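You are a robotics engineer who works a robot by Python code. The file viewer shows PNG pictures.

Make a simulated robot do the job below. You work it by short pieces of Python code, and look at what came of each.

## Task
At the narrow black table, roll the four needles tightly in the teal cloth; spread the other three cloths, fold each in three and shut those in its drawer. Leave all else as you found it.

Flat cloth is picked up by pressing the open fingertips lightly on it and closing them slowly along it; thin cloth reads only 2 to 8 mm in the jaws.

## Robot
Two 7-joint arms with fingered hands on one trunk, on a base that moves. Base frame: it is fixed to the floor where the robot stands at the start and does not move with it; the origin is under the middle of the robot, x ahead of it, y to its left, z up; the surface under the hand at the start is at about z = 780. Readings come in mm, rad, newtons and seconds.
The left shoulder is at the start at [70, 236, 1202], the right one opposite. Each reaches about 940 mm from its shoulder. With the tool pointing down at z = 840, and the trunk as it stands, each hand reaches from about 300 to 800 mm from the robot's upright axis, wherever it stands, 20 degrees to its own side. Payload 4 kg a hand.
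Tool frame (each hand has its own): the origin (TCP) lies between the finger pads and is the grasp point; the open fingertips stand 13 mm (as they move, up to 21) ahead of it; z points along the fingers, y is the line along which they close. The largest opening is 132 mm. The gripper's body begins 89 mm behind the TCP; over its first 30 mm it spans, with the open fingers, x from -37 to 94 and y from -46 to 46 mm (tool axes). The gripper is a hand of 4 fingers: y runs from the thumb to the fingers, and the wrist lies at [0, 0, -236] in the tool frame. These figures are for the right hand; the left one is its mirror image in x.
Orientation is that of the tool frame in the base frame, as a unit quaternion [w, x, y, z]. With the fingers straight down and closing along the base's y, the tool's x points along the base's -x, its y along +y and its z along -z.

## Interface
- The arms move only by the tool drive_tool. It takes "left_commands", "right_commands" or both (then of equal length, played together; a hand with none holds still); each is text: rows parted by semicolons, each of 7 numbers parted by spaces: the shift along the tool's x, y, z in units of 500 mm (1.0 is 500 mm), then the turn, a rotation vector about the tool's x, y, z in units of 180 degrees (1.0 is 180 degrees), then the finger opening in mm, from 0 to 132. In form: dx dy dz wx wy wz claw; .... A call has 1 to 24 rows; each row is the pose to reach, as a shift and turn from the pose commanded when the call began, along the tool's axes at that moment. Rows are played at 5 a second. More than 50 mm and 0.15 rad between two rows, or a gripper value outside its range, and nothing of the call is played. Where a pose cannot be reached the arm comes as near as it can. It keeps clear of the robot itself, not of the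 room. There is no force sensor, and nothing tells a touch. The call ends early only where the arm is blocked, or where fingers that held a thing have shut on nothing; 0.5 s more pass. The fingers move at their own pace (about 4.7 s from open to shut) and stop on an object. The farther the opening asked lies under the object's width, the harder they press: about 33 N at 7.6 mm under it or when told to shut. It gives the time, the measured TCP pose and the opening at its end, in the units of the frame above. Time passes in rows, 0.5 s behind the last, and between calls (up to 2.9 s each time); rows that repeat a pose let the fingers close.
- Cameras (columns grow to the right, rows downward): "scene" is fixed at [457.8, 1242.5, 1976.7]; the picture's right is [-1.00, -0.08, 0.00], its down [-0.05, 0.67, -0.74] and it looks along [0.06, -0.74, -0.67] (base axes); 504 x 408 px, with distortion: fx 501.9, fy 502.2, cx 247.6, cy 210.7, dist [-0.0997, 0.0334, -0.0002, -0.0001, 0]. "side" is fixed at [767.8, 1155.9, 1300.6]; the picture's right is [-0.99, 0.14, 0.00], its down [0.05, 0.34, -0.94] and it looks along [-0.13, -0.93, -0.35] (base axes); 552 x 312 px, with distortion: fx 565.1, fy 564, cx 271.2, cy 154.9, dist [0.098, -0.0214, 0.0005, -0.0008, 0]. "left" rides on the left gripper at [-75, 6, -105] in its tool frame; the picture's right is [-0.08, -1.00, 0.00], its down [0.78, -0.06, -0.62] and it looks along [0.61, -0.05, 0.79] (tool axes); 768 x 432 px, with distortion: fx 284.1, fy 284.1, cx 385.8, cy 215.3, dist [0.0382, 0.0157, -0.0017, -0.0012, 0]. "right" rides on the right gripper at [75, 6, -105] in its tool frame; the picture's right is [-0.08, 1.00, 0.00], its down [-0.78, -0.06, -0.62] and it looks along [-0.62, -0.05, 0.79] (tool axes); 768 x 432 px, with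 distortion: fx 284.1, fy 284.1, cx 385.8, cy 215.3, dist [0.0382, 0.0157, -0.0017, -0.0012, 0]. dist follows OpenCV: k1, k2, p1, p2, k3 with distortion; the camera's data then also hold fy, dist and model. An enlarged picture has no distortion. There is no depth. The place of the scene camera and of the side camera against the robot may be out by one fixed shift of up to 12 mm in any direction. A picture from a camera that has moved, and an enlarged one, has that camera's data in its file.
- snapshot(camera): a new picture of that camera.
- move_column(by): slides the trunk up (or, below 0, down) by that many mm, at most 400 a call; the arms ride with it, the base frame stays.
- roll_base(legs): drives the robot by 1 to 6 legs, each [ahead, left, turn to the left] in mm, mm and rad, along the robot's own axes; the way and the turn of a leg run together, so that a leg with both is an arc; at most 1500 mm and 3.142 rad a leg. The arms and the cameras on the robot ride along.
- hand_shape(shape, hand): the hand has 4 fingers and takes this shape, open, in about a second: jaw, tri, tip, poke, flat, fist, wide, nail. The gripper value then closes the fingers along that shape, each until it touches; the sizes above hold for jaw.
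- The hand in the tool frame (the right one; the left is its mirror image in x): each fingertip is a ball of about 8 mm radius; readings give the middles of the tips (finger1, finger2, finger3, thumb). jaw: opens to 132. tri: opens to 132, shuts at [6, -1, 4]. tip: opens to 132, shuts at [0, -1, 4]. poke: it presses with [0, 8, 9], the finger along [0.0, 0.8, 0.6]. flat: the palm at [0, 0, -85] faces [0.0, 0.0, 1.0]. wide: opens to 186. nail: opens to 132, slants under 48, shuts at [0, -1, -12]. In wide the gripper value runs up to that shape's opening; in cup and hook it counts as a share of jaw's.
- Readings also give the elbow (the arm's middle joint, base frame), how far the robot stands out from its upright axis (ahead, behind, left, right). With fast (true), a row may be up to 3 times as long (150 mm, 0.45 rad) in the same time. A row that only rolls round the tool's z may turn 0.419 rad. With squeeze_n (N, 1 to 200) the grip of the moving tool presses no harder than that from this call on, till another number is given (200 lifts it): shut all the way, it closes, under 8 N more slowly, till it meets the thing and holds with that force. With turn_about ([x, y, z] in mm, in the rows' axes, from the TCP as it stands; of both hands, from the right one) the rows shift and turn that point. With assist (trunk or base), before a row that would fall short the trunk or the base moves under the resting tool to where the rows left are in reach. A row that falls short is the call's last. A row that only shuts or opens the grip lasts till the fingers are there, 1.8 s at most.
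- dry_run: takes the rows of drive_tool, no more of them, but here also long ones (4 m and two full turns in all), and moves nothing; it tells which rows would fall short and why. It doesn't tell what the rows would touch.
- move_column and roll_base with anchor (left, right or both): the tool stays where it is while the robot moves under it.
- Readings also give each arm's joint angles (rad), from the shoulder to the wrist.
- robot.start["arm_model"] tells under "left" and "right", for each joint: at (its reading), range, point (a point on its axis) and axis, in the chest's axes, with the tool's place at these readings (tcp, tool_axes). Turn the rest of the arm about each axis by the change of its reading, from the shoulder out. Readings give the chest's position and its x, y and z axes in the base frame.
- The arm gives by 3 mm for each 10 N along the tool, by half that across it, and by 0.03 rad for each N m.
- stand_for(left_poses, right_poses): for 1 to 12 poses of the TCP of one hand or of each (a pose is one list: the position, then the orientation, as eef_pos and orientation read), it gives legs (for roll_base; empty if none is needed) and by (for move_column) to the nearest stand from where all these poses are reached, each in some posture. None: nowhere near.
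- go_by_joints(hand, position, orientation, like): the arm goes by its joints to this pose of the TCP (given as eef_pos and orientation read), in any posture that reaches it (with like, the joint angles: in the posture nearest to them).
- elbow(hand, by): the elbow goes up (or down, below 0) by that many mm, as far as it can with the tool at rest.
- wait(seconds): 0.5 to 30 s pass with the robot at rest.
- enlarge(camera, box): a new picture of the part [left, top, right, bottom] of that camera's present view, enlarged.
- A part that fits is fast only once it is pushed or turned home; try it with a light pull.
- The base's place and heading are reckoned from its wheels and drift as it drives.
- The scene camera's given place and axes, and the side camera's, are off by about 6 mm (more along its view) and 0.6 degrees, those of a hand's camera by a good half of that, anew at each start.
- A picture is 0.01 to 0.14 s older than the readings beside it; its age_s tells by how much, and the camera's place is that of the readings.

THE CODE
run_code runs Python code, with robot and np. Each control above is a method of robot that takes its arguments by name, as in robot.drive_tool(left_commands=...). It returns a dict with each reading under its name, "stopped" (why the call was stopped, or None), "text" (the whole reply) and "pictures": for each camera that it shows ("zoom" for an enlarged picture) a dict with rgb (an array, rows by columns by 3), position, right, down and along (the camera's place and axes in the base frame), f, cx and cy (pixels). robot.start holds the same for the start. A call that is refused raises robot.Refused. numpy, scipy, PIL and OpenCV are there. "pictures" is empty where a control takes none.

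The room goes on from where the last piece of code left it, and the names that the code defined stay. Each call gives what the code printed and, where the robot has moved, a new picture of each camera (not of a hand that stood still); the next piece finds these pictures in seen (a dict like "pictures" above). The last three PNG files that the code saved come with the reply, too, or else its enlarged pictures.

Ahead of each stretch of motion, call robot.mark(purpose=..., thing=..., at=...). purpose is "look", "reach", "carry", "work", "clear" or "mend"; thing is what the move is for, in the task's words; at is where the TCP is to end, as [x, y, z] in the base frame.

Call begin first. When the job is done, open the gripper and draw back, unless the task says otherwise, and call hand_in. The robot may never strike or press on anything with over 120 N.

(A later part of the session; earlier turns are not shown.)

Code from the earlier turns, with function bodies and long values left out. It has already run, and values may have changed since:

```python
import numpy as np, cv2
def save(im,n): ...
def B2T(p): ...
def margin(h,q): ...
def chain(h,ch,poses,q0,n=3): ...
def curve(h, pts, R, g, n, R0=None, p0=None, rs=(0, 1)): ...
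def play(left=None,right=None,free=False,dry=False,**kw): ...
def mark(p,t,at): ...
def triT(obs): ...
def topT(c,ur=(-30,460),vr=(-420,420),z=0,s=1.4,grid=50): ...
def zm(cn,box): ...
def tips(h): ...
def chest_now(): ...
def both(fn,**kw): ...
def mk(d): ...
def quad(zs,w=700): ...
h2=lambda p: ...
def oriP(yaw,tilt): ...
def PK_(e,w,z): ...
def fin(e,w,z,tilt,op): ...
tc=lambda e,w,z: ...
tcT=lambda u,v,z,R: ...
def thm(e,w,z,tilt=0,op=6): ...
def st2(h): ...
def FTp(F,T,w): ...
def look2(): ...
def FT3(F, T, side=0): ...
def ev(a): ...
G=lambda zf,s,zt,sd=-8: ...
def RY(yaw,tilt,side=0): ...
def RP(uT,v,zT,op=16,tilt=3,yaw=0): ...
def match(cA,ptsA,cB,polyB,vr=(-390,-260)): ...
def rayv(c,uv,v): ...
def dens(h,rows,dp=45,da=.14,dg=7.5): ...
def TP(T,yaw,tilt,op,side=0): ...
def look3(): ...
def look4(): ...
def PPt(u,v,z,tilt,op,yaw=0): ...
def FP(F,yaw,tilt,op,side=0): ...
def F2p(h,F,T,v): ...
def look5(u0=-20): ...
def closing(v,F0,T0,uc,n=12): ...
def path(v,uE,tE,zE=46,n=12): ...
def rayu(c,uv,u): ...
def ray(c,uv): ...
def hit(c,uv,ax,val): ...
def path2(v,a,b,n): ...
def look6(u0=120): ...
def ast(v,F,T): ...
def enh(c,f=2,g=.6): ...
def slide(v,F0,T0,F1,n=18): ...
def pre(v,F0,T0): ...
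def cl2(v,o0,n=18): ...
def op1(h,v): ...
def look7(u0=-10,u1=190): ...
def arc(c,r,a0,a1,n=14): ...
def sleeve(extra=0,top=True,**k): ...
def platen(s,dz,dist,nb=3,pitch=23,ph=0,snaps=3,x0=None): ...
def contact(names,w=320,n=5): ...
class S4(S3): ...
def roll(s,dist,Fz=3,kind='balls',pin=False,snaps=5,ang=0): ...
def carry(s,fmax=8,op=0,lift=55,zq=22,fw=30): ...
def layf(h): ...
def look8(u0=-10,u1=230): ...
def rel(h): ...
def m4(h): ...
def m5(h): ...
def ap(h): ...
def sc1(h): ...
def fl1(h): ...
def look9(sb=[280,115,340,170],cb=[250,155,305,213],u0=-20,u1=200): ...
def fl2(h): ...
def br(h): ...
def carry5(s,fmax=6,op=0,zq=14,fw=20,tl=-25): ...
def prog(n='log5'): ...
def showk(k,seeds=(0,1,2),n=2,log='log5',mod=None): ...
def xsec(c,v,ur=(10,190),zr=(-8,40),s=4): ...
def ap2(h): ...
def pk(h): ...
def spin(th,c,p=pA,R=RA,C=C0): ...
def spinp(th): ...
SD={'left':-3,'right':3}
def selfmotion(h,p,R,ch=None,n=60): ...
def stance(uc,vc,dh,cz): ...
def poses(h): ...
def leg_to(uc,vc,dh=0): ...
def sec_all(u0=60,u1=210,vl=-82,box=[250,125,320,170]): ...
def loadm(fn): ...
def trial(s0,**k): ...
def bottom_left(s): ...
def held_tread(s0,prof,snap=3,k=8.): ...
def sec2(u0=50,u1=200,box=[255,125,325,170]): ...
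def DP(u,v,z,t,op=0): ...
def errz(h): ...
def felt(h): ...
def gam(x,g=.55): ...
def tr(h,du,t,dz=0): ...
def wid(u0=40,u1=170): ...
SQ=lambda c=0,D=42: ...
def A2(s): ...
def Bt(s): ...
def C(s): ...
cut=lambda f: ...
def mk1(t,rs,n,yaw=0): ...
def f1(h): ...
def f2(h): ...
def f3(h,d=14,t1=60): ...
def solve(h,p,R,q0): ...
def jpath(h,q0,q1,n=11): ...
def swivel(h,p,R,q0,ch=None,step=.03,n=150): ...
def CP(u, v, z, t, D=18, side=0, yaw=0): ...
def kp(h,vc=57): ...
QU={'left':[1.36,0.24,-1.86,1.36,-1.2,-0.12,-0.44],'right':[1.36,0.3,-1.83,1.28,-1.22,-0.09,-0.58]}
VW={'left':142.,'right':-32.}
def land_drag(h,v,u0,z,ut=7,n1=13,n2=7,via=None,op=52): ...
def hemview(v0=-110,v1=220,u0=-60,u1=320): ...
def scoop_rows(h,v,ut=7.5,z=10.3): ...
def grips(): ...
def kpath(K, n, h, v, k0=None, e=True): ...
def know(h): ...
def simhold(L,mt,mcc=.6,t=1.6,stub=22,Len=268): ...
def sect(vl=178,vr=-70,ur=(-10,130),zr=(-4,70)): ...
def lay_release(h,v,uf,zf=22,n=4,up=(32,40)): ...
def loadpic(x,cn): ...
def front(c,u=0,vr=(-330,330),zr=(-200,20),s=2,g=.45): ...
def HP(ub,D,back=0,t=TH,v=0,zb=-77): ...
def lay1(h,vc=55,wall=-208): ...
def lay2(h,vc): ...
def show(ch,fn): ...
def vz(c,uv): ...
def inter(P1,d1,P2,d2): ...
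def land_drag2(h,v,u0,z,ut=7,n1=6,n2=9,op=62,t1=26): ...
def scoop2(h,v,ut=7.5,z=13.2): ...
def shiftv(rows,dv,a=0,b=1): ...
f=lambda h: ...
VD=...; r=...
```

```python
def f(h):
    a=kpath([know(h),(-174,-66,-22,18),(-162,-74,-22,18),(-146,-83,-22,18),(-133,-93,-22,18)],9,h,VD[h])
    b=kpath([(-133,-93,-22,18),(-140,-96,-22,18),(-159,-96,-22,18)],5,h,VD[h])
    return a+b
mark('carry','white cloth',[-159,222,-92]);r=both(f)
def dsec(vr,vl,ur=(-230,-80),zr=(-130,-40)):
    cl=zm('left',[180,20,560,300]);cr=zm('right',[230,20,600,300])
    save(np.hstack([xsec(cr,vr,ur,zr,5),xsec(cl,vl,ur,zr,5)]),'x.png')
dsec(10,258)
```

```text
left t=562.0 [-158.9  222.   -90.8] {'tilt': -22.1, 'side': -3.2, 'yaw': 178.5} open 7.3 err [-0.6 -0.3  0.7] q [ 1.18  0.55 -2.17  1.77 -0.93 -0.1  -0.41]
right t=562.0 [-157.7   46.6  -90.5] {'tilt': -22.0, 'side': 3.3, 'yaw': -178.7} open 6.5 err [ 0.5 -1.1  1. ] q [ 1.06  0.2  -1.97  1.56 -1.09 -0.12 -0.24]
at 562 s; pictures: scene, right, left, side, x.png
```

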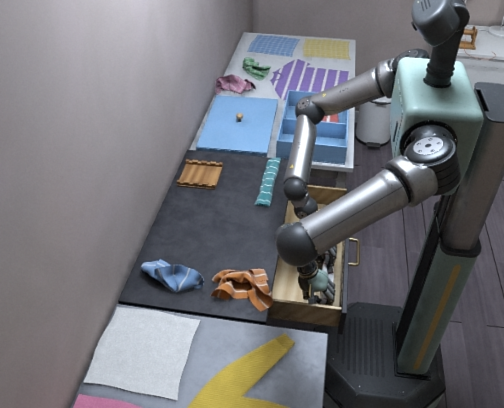

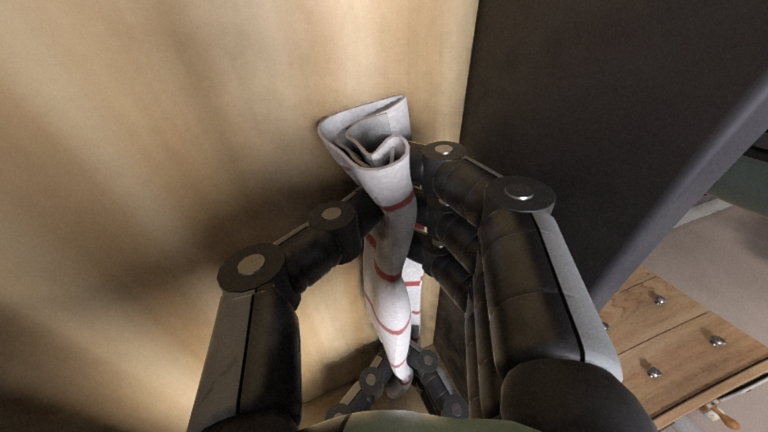

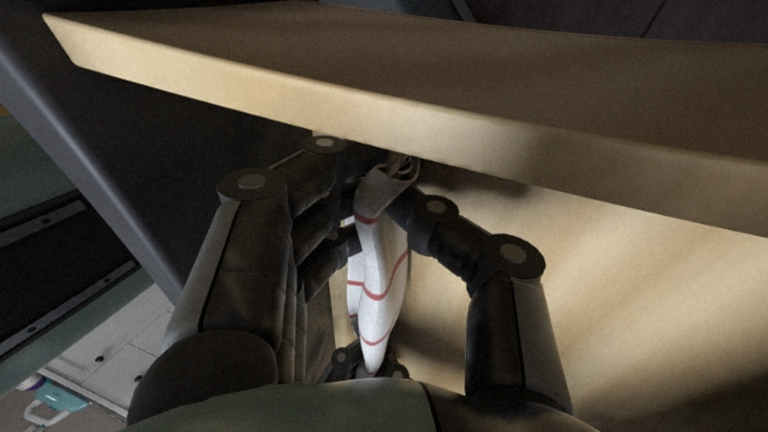

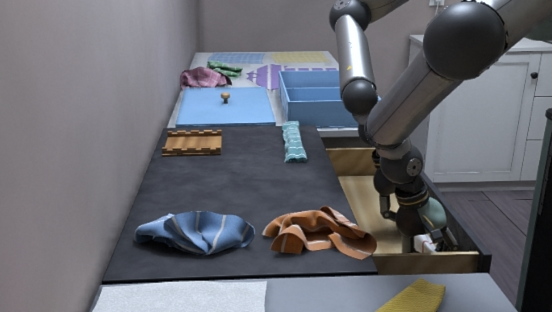

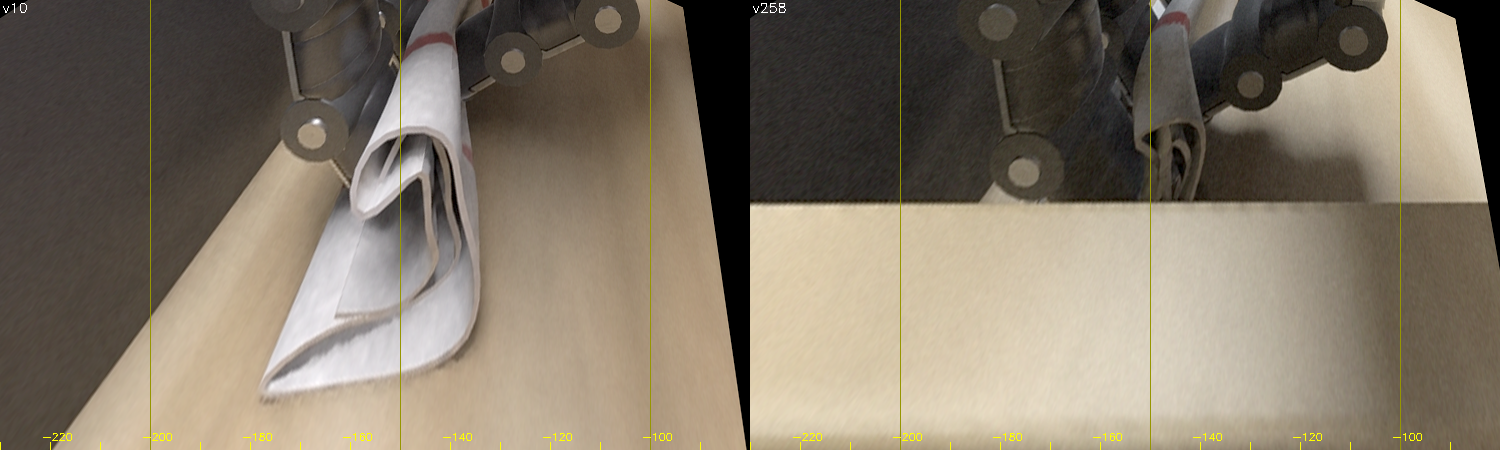

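```python
def f(h):
    a=kpath([know(h),(-146,-94,-24,18),(-128,-95,-26,18)],5,h,VD[h])
    b=[CP(-128+du,VD[h],-95+dz,t,D,SD[h]) for du,dz,t,D in((2,0,-26,36),(5,1,-25,40),(9,2,-23,44),(14,3,-21,49),(21,4,-18,54),(30,6,-15,58),(38,9,-12,60),(42,17,-9,60),(40,30,-5,60),(36,44,-2,60))]
    return a+b
mark('clear','white cloth',[-92,222,-47]);r=both(f)
dsec(10,258,ur=(-210,-60))
sz=zm('side',[340,170,490,280]);sc=zm('scene',[265,215,365,325]);save(quad([sz,sc]),'z.png')
```

```text
left t=566.1 [-93.7 221.6 -45.8] {'tilt': -2.1, 'side': -3.1, 'yaw': 179.6} open 42.1 err [-0.9 -0.7  0.7] q [ 1.3   0.64 -2.17  2.01 -0.89 -0.45 -0.33]
right t=566.1 [-92.3  46.3 -46.2] {'tilt': -1.9, 'side': 3.2, 'yaw': -180.0} open 42.7 err [ 0.6 -1.5  0.3] q [ 1.19  0.23 -1.98  1.8  -1.1  -0.44 -0.05]
at 566 s; pictures: scene, right, left, side, x.png, z.png
```

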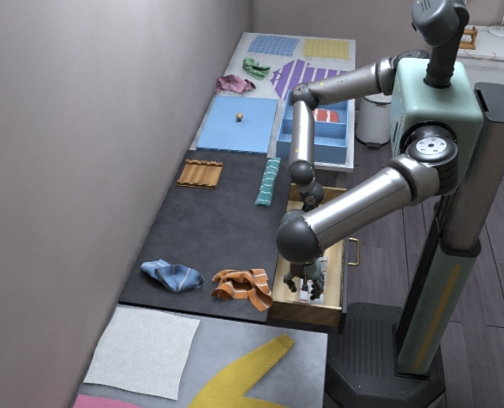

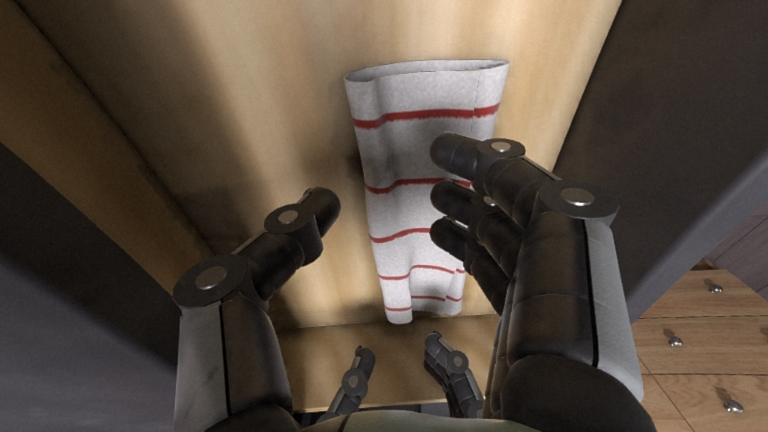

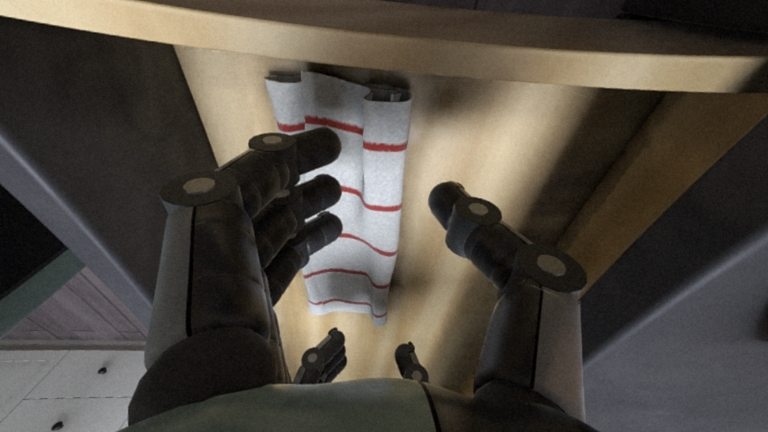

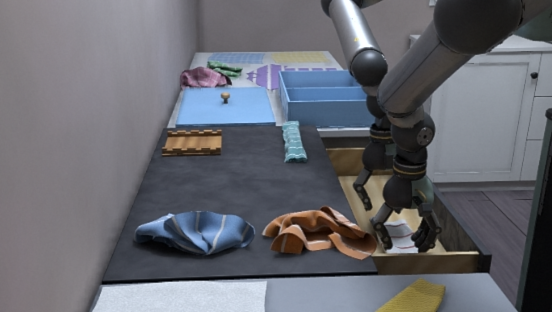

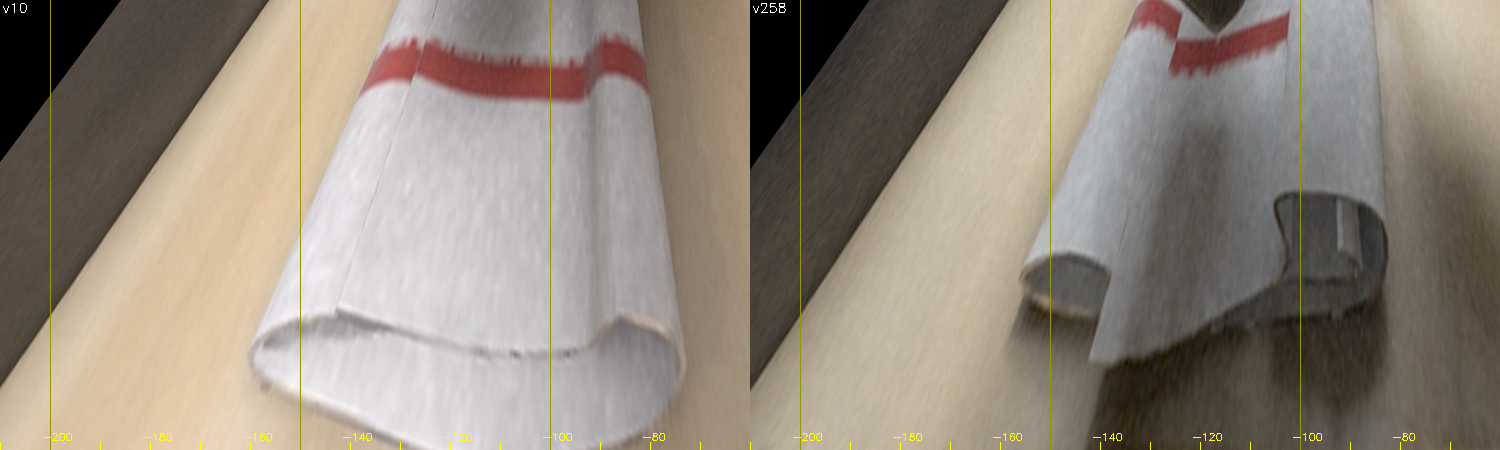

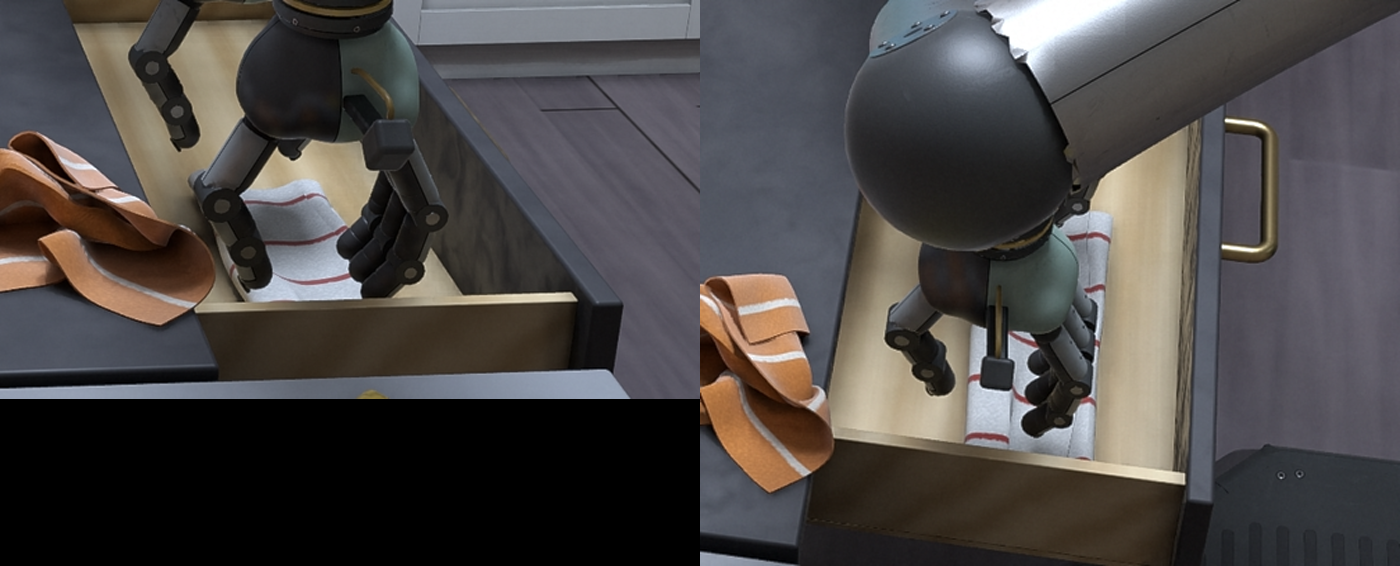

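```python
ZF=-118
def f(h):
    p,R,g=FT3((-133,VD[h],ZF+13.2),(-109,VD[h],ZF+19))
    return curve(h,[p+[-2,0,22],p],R,g,10,rs=(0,.8))
mark('work','white cloth',[-122,222,-98]);r=both(f,squeeze_n=10)
for h in('left','right'):print(h,tips(h).round(1))
dsec(10,258,ur=(-210,-60))
```

```text
left t=568.5 [-124.6  220.5  -96.7] {'tilt': 11.2, 'side': -0.4, 'yaw': 179.9} open 6.8 err [-1.8 -1.5  1. ] q [ 1.05  0.64 -2.17  2.01 -0.71 -0.92 -0.46]
right t=568.5 [-123.1   46.7  -96.7] {'tilt': 11.3, 'side': 0.1, 'yaw': 179.8} open 7.6 err [-0.2 -1.3  1. ] q [ 1.06  0.1  -2.13  1.77 -1.08 -0.81  0.1 ]
left [[-135.   243.4 -104.7]
 [-134.3  220.9 -103.5]
 [-133.8  197.1 -103.3]
 [-111.2  220.6  -97.8]]
right [[-132.8   24.3 -104. ]
 [-132.6   46.7 -104.6]
 [-133.    69.3 -103.2]
 [-109.7   46.4  -97.3]]
at 568 s; pictures: scene, right, left, side, x.png
```

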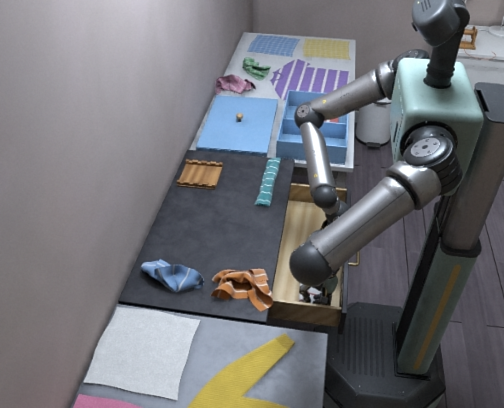

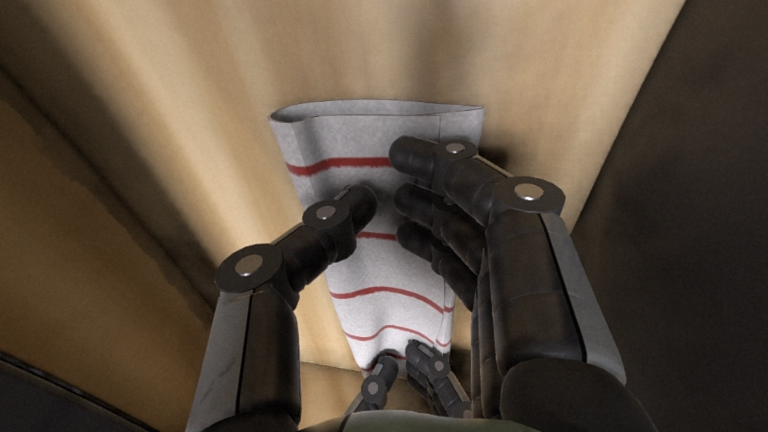

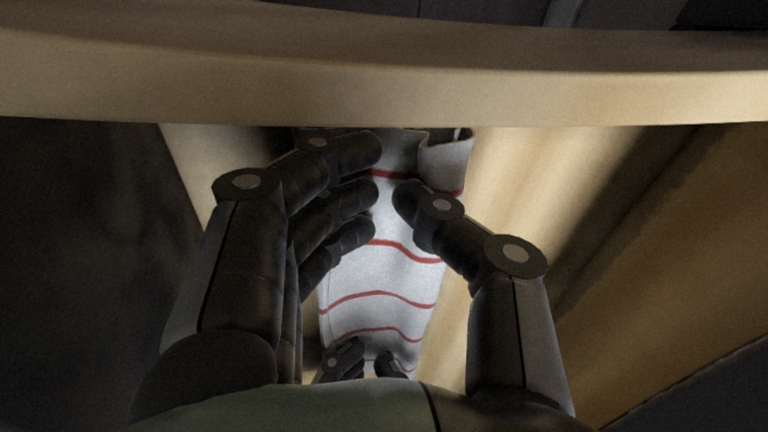

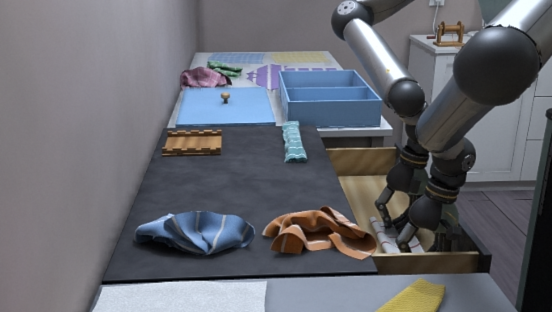

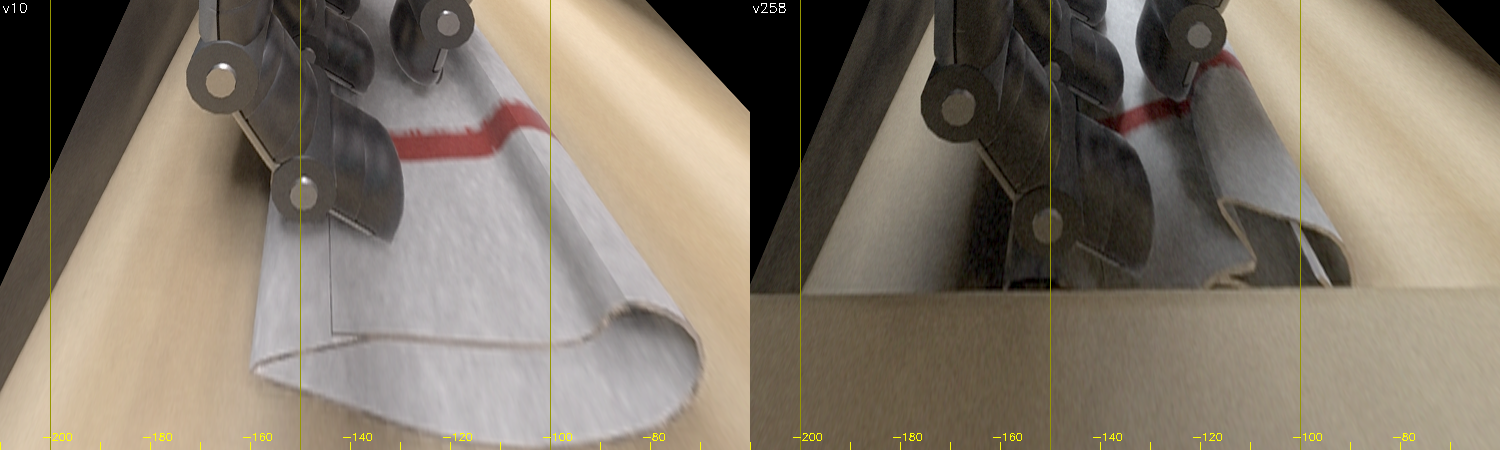

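```python
def f(h):
    rows=[]
    for s in np.arange(1,11)/10:
        rows.append(FT3((-133-42*s,VD[h],ZF+11.8),(-109+10*s,VD[h],ZF+18)))
    p,R,g=rows[-1]
    return rows+[rows[-1]]
mark('work','white cloth',[-137,222,-98]);r=both(f,squeeze_n=10)
for h in('left','right'):print(h,tips(h).round(1))
dsec(10,258,ur=(-230,-80))
```

```text
left t=571.1 [-137.8  220.8  -95.6] {'tilt': 3.4, 'side': -0.0, 'yaw': 179.8} open 62.6 err [ 0.5 -1.2  3.1] q [ 1.06  0.63 -2.12  1.99 -0.86 -0.76 -0.37]
right t=571.1 [-137.2   47.1  -95.7] {'tilt': 3.7, 'side': -0.2, 'yaw': -179.8} open 62.9 err [ 1.1 -0.9  3. ] q [ 1.07  0.12 -2.09  1.75 -1.09 -0.66  0.04]
left [[-180.8  243.9 -102.8]
 [-179.   221.8 -104. ]
 [-179.7  197.8 -102.6]
 [ -99.3  220.3  -97. ]]
right [[-179.9   24.  -103.5]
 [-178.5   46.6 -103. ]
 [-178.2   69.4 -103. ]
 [ -97.8   46.9  -97.5]]
at 571 s; pictures: scene, right, left, side, x.png
```

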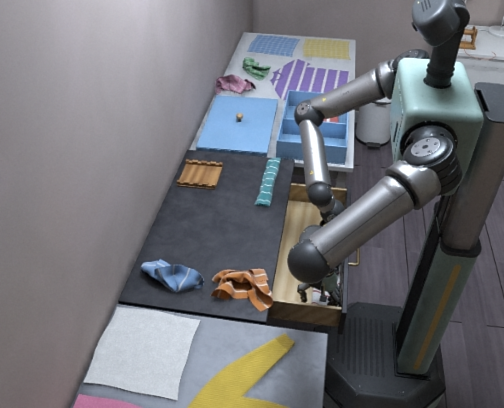

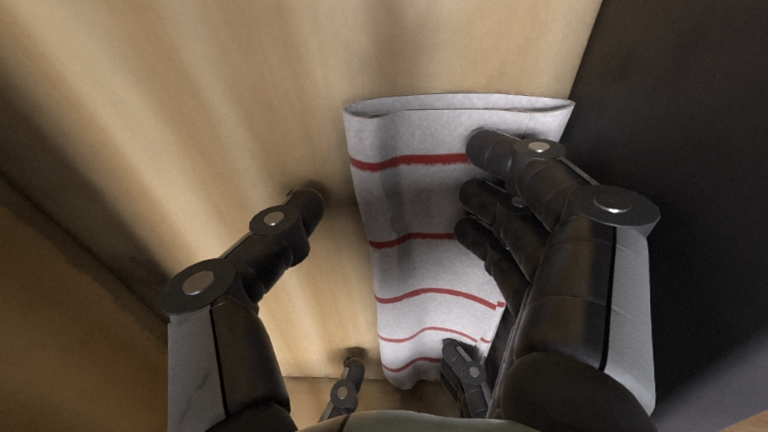

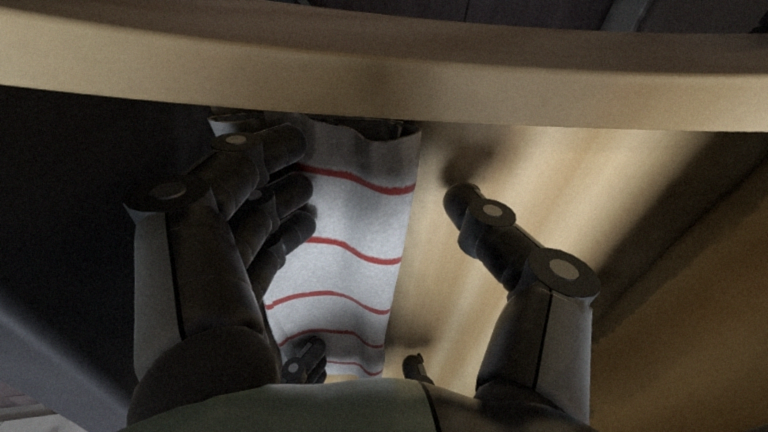

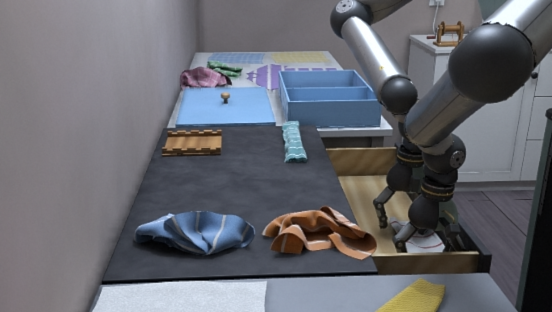

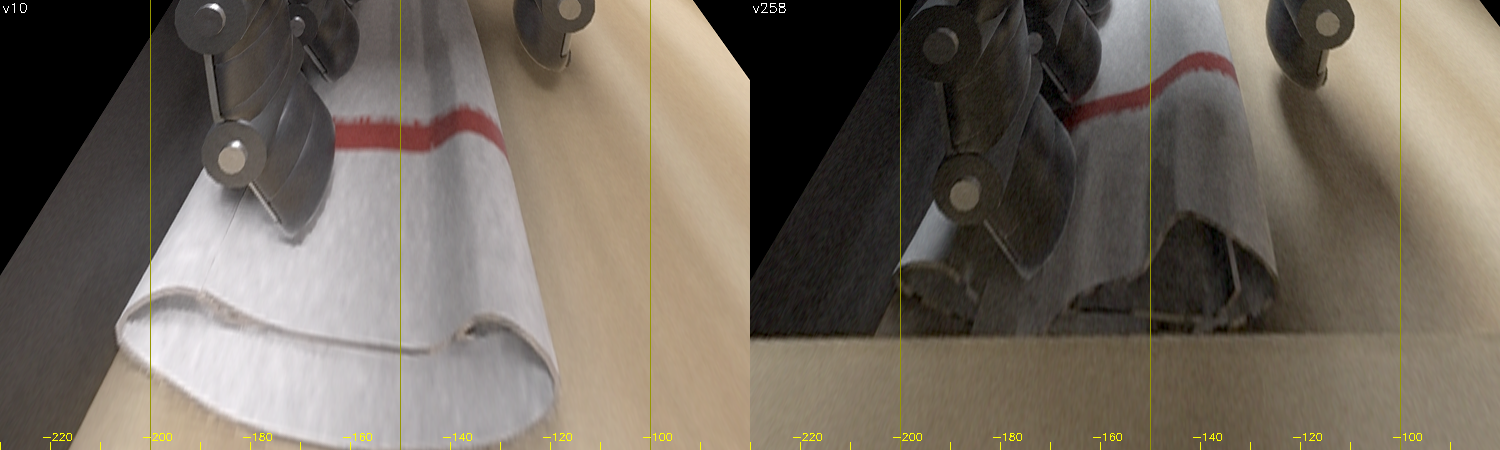

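```python
so=zm('scene',[205,255,290,324]);sdo=zm('side',[255,195,385,268])
save(np.vstack([cv2.resize(enh(so,1,.7),(1300,1055),interpolation=cv2.INTER_CUBIC)]),'a.png')
save(cv2.resize(enh(sdo,1,.7),(1400,786),interpolation=cv2.INTER_CUBIC),'b.png')
print(so['rgb'].shape,sdo['rgb'].shape,B2T(sdo['position']))
```

```text
(408, 504, 3) (315, 552, 3) [ 222.539 1191.803  504.343]
at 571 s; pictures: a.png, b.png
```

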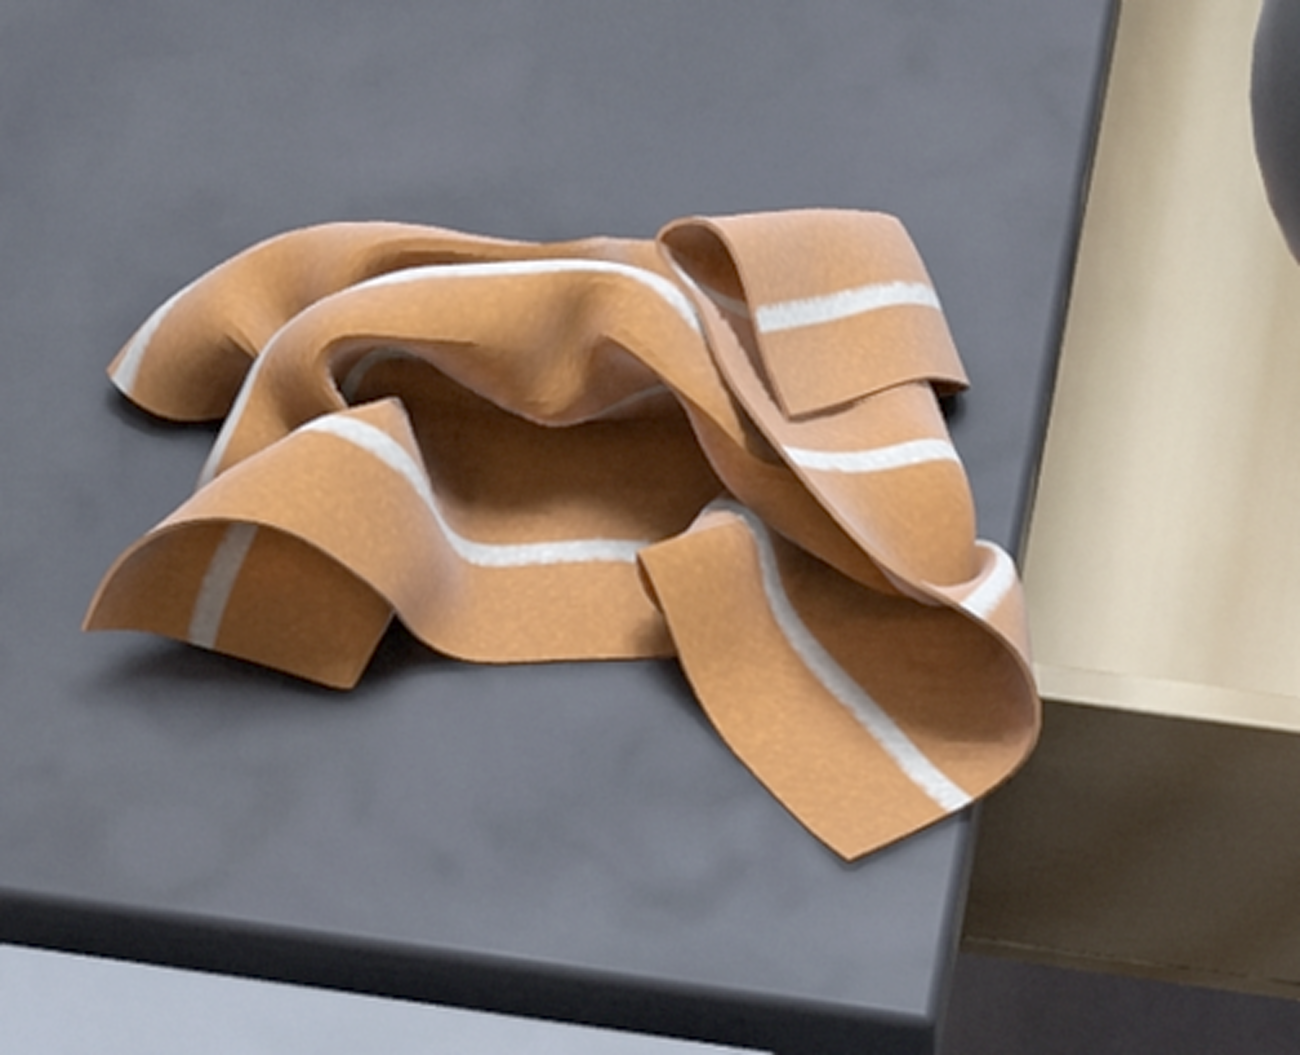

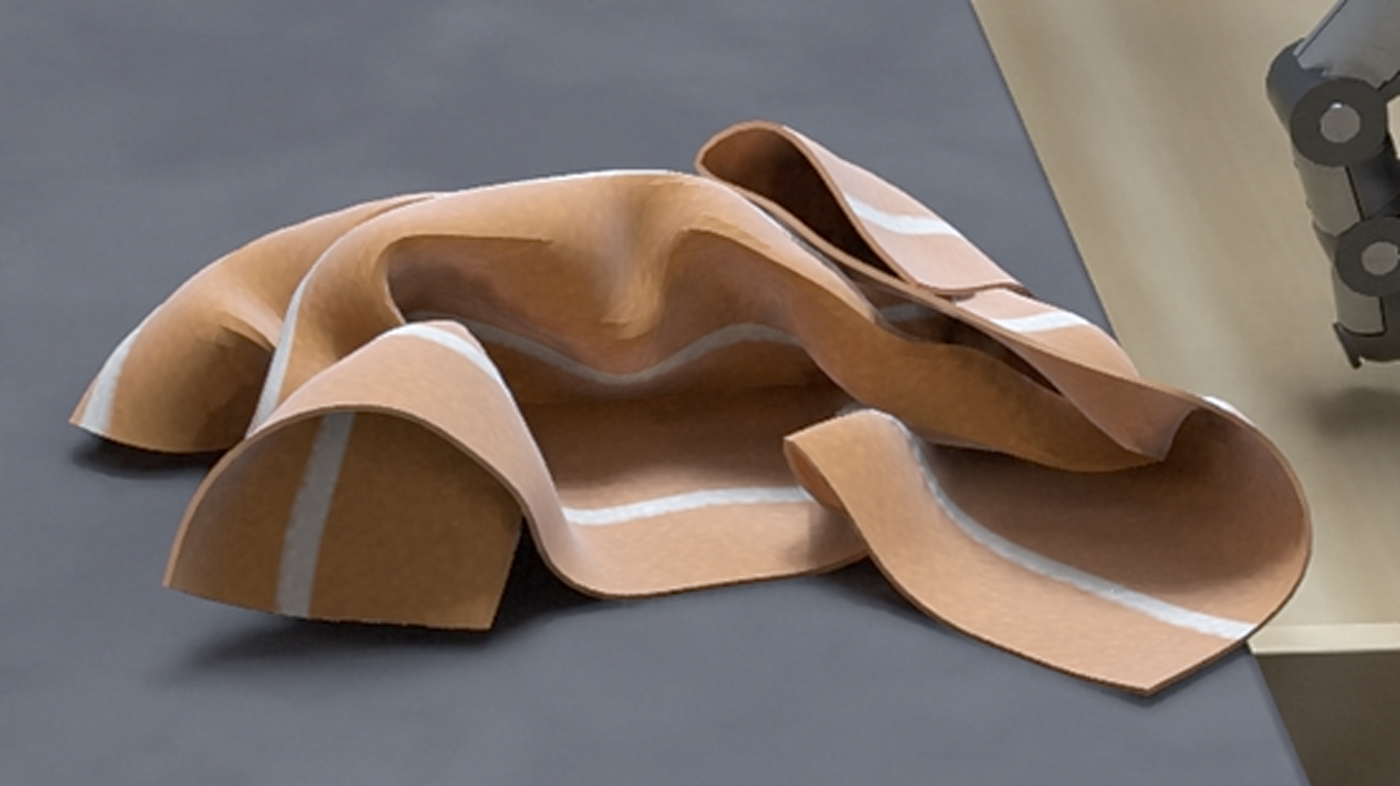

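```python
sb=zm('scene',[130,245,215,314]);sdb=zm('side',[128,195,262,270])
save(np.vstack([cv2.resize(enh(sb,1,.7),(1300,1055),interpolation=cv2.INTER_CUBIC)]),'a.png')
save(cv2.resize(enh(sdb,1,.7),(1400,786),interpolation=cv2.INTER_CUBIC),'b.png')
def pa(c,x,y,W=1300): k=c['rgb'].shape[1]/W;return (c,((x+.5)*k-.5,(y+.5)*k-.5))
for nm,A,B in(('K1',(850,860),(1147,692)),('K2',(790,415),(945,295)),('crease r',(968,385),(1025,290)),('loop',(660,240),(698,160)),('K3',(85,628),(167,585)),('c',(352,688),(490,628)),('back',(110,373),(72,420)),('stripe1',(958,803),(1245,632)),('pleat',(640,555),(786,440)),('strK2',(757,320),(850,200)),('str3',(790,455),(1000,322))):
    print(nm,triT([pa(so,*A),pa(sdo,*B,1400)]))
```

```text
K1 (array([ 22.4, 369. ,   5.5]), [0.4, 0.4])
K2 (array([ 44.2, 290.8,  36.9]), [2.4, 2.4])
crease r (array([ 17.9, 255. ,  15.3]), [3.3, 3.3])
loop (array([ 78.3, 253.7,  43.1]), [0.2, 0.2])
K3 (array([175.1, 348.8,  18.3]), [0.1, 0.1])
c (array([123.4, 345.8,   7. ]), [0.1, 0.1])
back (array([186.9, 277.5,   9.2]), [0.2, 0.2])
stripe1 (array([  3.6, 353.4,   6.5]), [0.2, 0.2])
pleat (array([ 71.8, 316.8,  23. ]), [0.5, 0.5])
strK2 (array([ 55.5, 272.5,  44.4]), [0.1, 0.1])
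str3 (array([ 40.1, 306.2,  41.2]), [4.8, 4.8])
at 571 s; pictures: a.png, b.png
```

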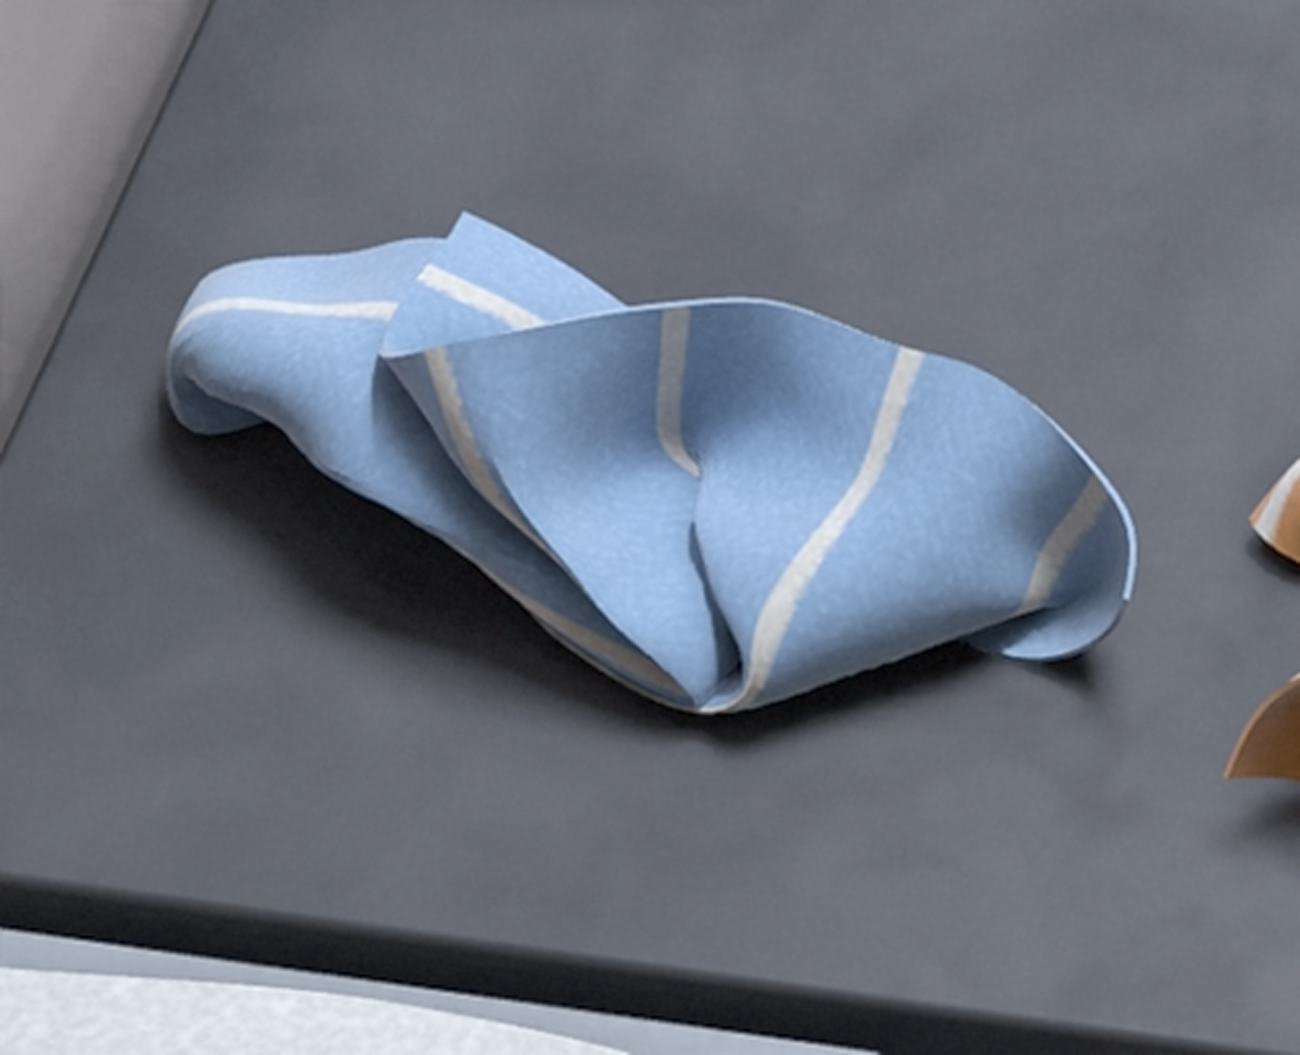

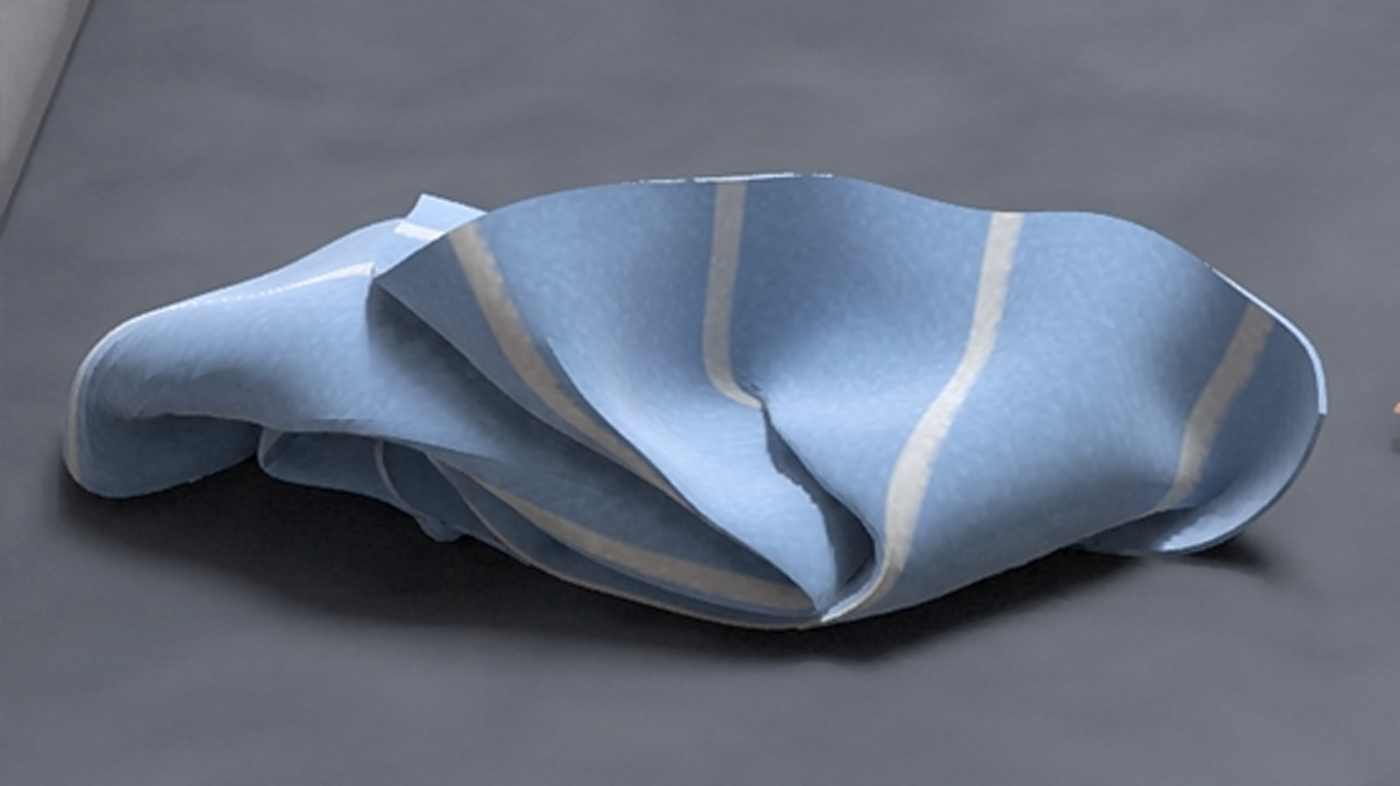

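```python
def tst(h,P,ch=None,q0=None):
    c=chain(h,ch or chest_now(),[(p[0],p[1]) for p in P],QU[h] if q0 is None else q0)
    print(h,[round(float(margin(h,a)),2) if e<2 and e2<1 else -round(e+e2) for a,e,e2 in c],c[-1][0].round(2));return c
for uc,vc,cz in((-411,56,1312),(-411,56,1420),(-411,120,1312),(-450,120,1380)):
    ch_=stance(uc,vc,0,cz);print(uc,vc,cz)
    tst('left',[TP([20,342,50],0,2,52),TP([7,342,10],0,26,52),TP([7,342,10],0,49,24),TP([7,342,10],0,20,0),CP(20,300,120,20),CP(60,220,220,25),CP(80,150,310,25),CP(80,150,310,45),CP(80,150,310,60)],ch_)
    tst('right',[CP(40,-40,150,10,88,45),CP(60,60,110,10,88,45),CP(60,80,100,10,88,65),CP(60,40,150,20,18,30),CP(100,-30,270,35,18,3),CP(300,-30,260,40,18,3),CP(150,-30,120,30,18,3),CP(10,-30,20,25,18,3)],ch_)
```

```text
-411 56 1312
left [0.25, 0.31, 0.42, 0.37, 0.17, 0.14, 0.25, 0.04, -21] [ 2.35 -0.28 -2.32  2.49 -1.4  -0.7   1.28]
right [0.38, 0.54, 0.69, 0.34, 0.21, 0.36, 0.32, 0.27] [ 1.17  0.5  -1.87  2.07 -1.2  -0.97 -0.08]
-411 56 1420
left [0.42, 0.63, 0.65, 0.66, 0.4, 0.24, 0.26, 0.16, -38] [ 1.95 -0.38 -2.55  2.34 -1.45 -0.84  1.6 ]
right [0.61, 0.8, 1.02, 0.54, 0.24, 0.52, 0.55, 0.69] [ 0.62  0.62 -1.55  1.82 -0.47 -1.11 -1.13]
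-411 120 1312
left [0.26, 0.3, 0.41, 0.32, 0.19, 0.21, 0.28, 0.17, 0.04] [ 2.36 -0.36 -2.19  2.4  -1.39 -0.55  1.21]
right [0.41, 0.52, 0.68, 0.29, 0.14, 0.39, 0.35, 0.37] [ 0.94  0.8  -1.61  2.15 -1.07 -1.02 -0.5 ]
-450 120 1380
left [0.32, 0.57, 0.62, 0.64, 0.28, 0.26, 0.28, 0.21, 0.03] [ 2.07 -0.32 -2.35  2.2  -1.44 -0.75  1.11]
right [0.67, 0.79, 0.98, 0.53, 0.27, 0.53, 0.52, 0.62] [ 0.67  0.77 -1.42  1.9  -0.67 -1.   -1.06]
at 571 s; pictures: none, as the robot has not moved
```

```python
pL,RL,_=TP([20,343,56],0,3,52,0)
ll=curve('left',[[-130,222,-50],[-122,226,0],[-85,275,62],pL],RL,52,20)
pR,RR_,_=CP(30,-50,150,10,88,40)
rr=curve('right',[[-130,48,-50],[-120,44,0],[-70,10,90],pR],RR_,70,20,rs=(.3,1))
r=play(left=ll,right=rr,dry=True)
if 'every row' in r['text']:
    mark('reach','orange cloth',pL);r=play(left=ll,right=rr)
    cl=zm('left',[230,60,640,380]);cr=zm('right',[280,130,500,300])
    save(np.vstack([cv2.resize(enh(cl,1,.7),(1152,648)),cv2.resize(enh(cr,1,.7),(1152,648))]),'z.png')
    sc=zm('scene',[265,215,365,325]);save(topT(sc,(-240,0),(-40,300),-112,3,20),'a.png')
```

```text
{'left': array([20.623,  0.001]), 'right': array([22.312,  0.05 ])} 20
every row is in reach
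left fingertips at the last pose, as now bent (base frame): [[416.0, 351.0, 847.0], [415.0, 328.0, 848.0], [413.0, 306.0, 848.0], [494.0, 322.0, 853.0]]
right fingertips at the last pose, as now bent (base frame): [[428.0, -80.0, 928.0], [430.0, -63.0, 943.0], [433.0, -45.0, 957.0], [509.0, -79.0, 955.0]]
left t=575.6 [-16.6 341.   58.2] {'tilt': 2.9, 'side': -0.5, 'yaw': 179.8} open 51.8 err [-0.5 -2.   0.1] q [ 1.46  1.04 -1.95  2.1  -1.15 -0.33 -0.57]
right t=575.6 [ 28.6 -54.3 153.6] {'tilt': 13.1, 'side': 39.8, 'yaw': 173.5} open 71.0 err [ 0.3 -1.5  0.3] q [ 1.37  1.12 -1.77  2.17 -0.62 -0.04 -0.6 ]
at 576 s; pictures: scene, right, left, side, z.png, a.png
```

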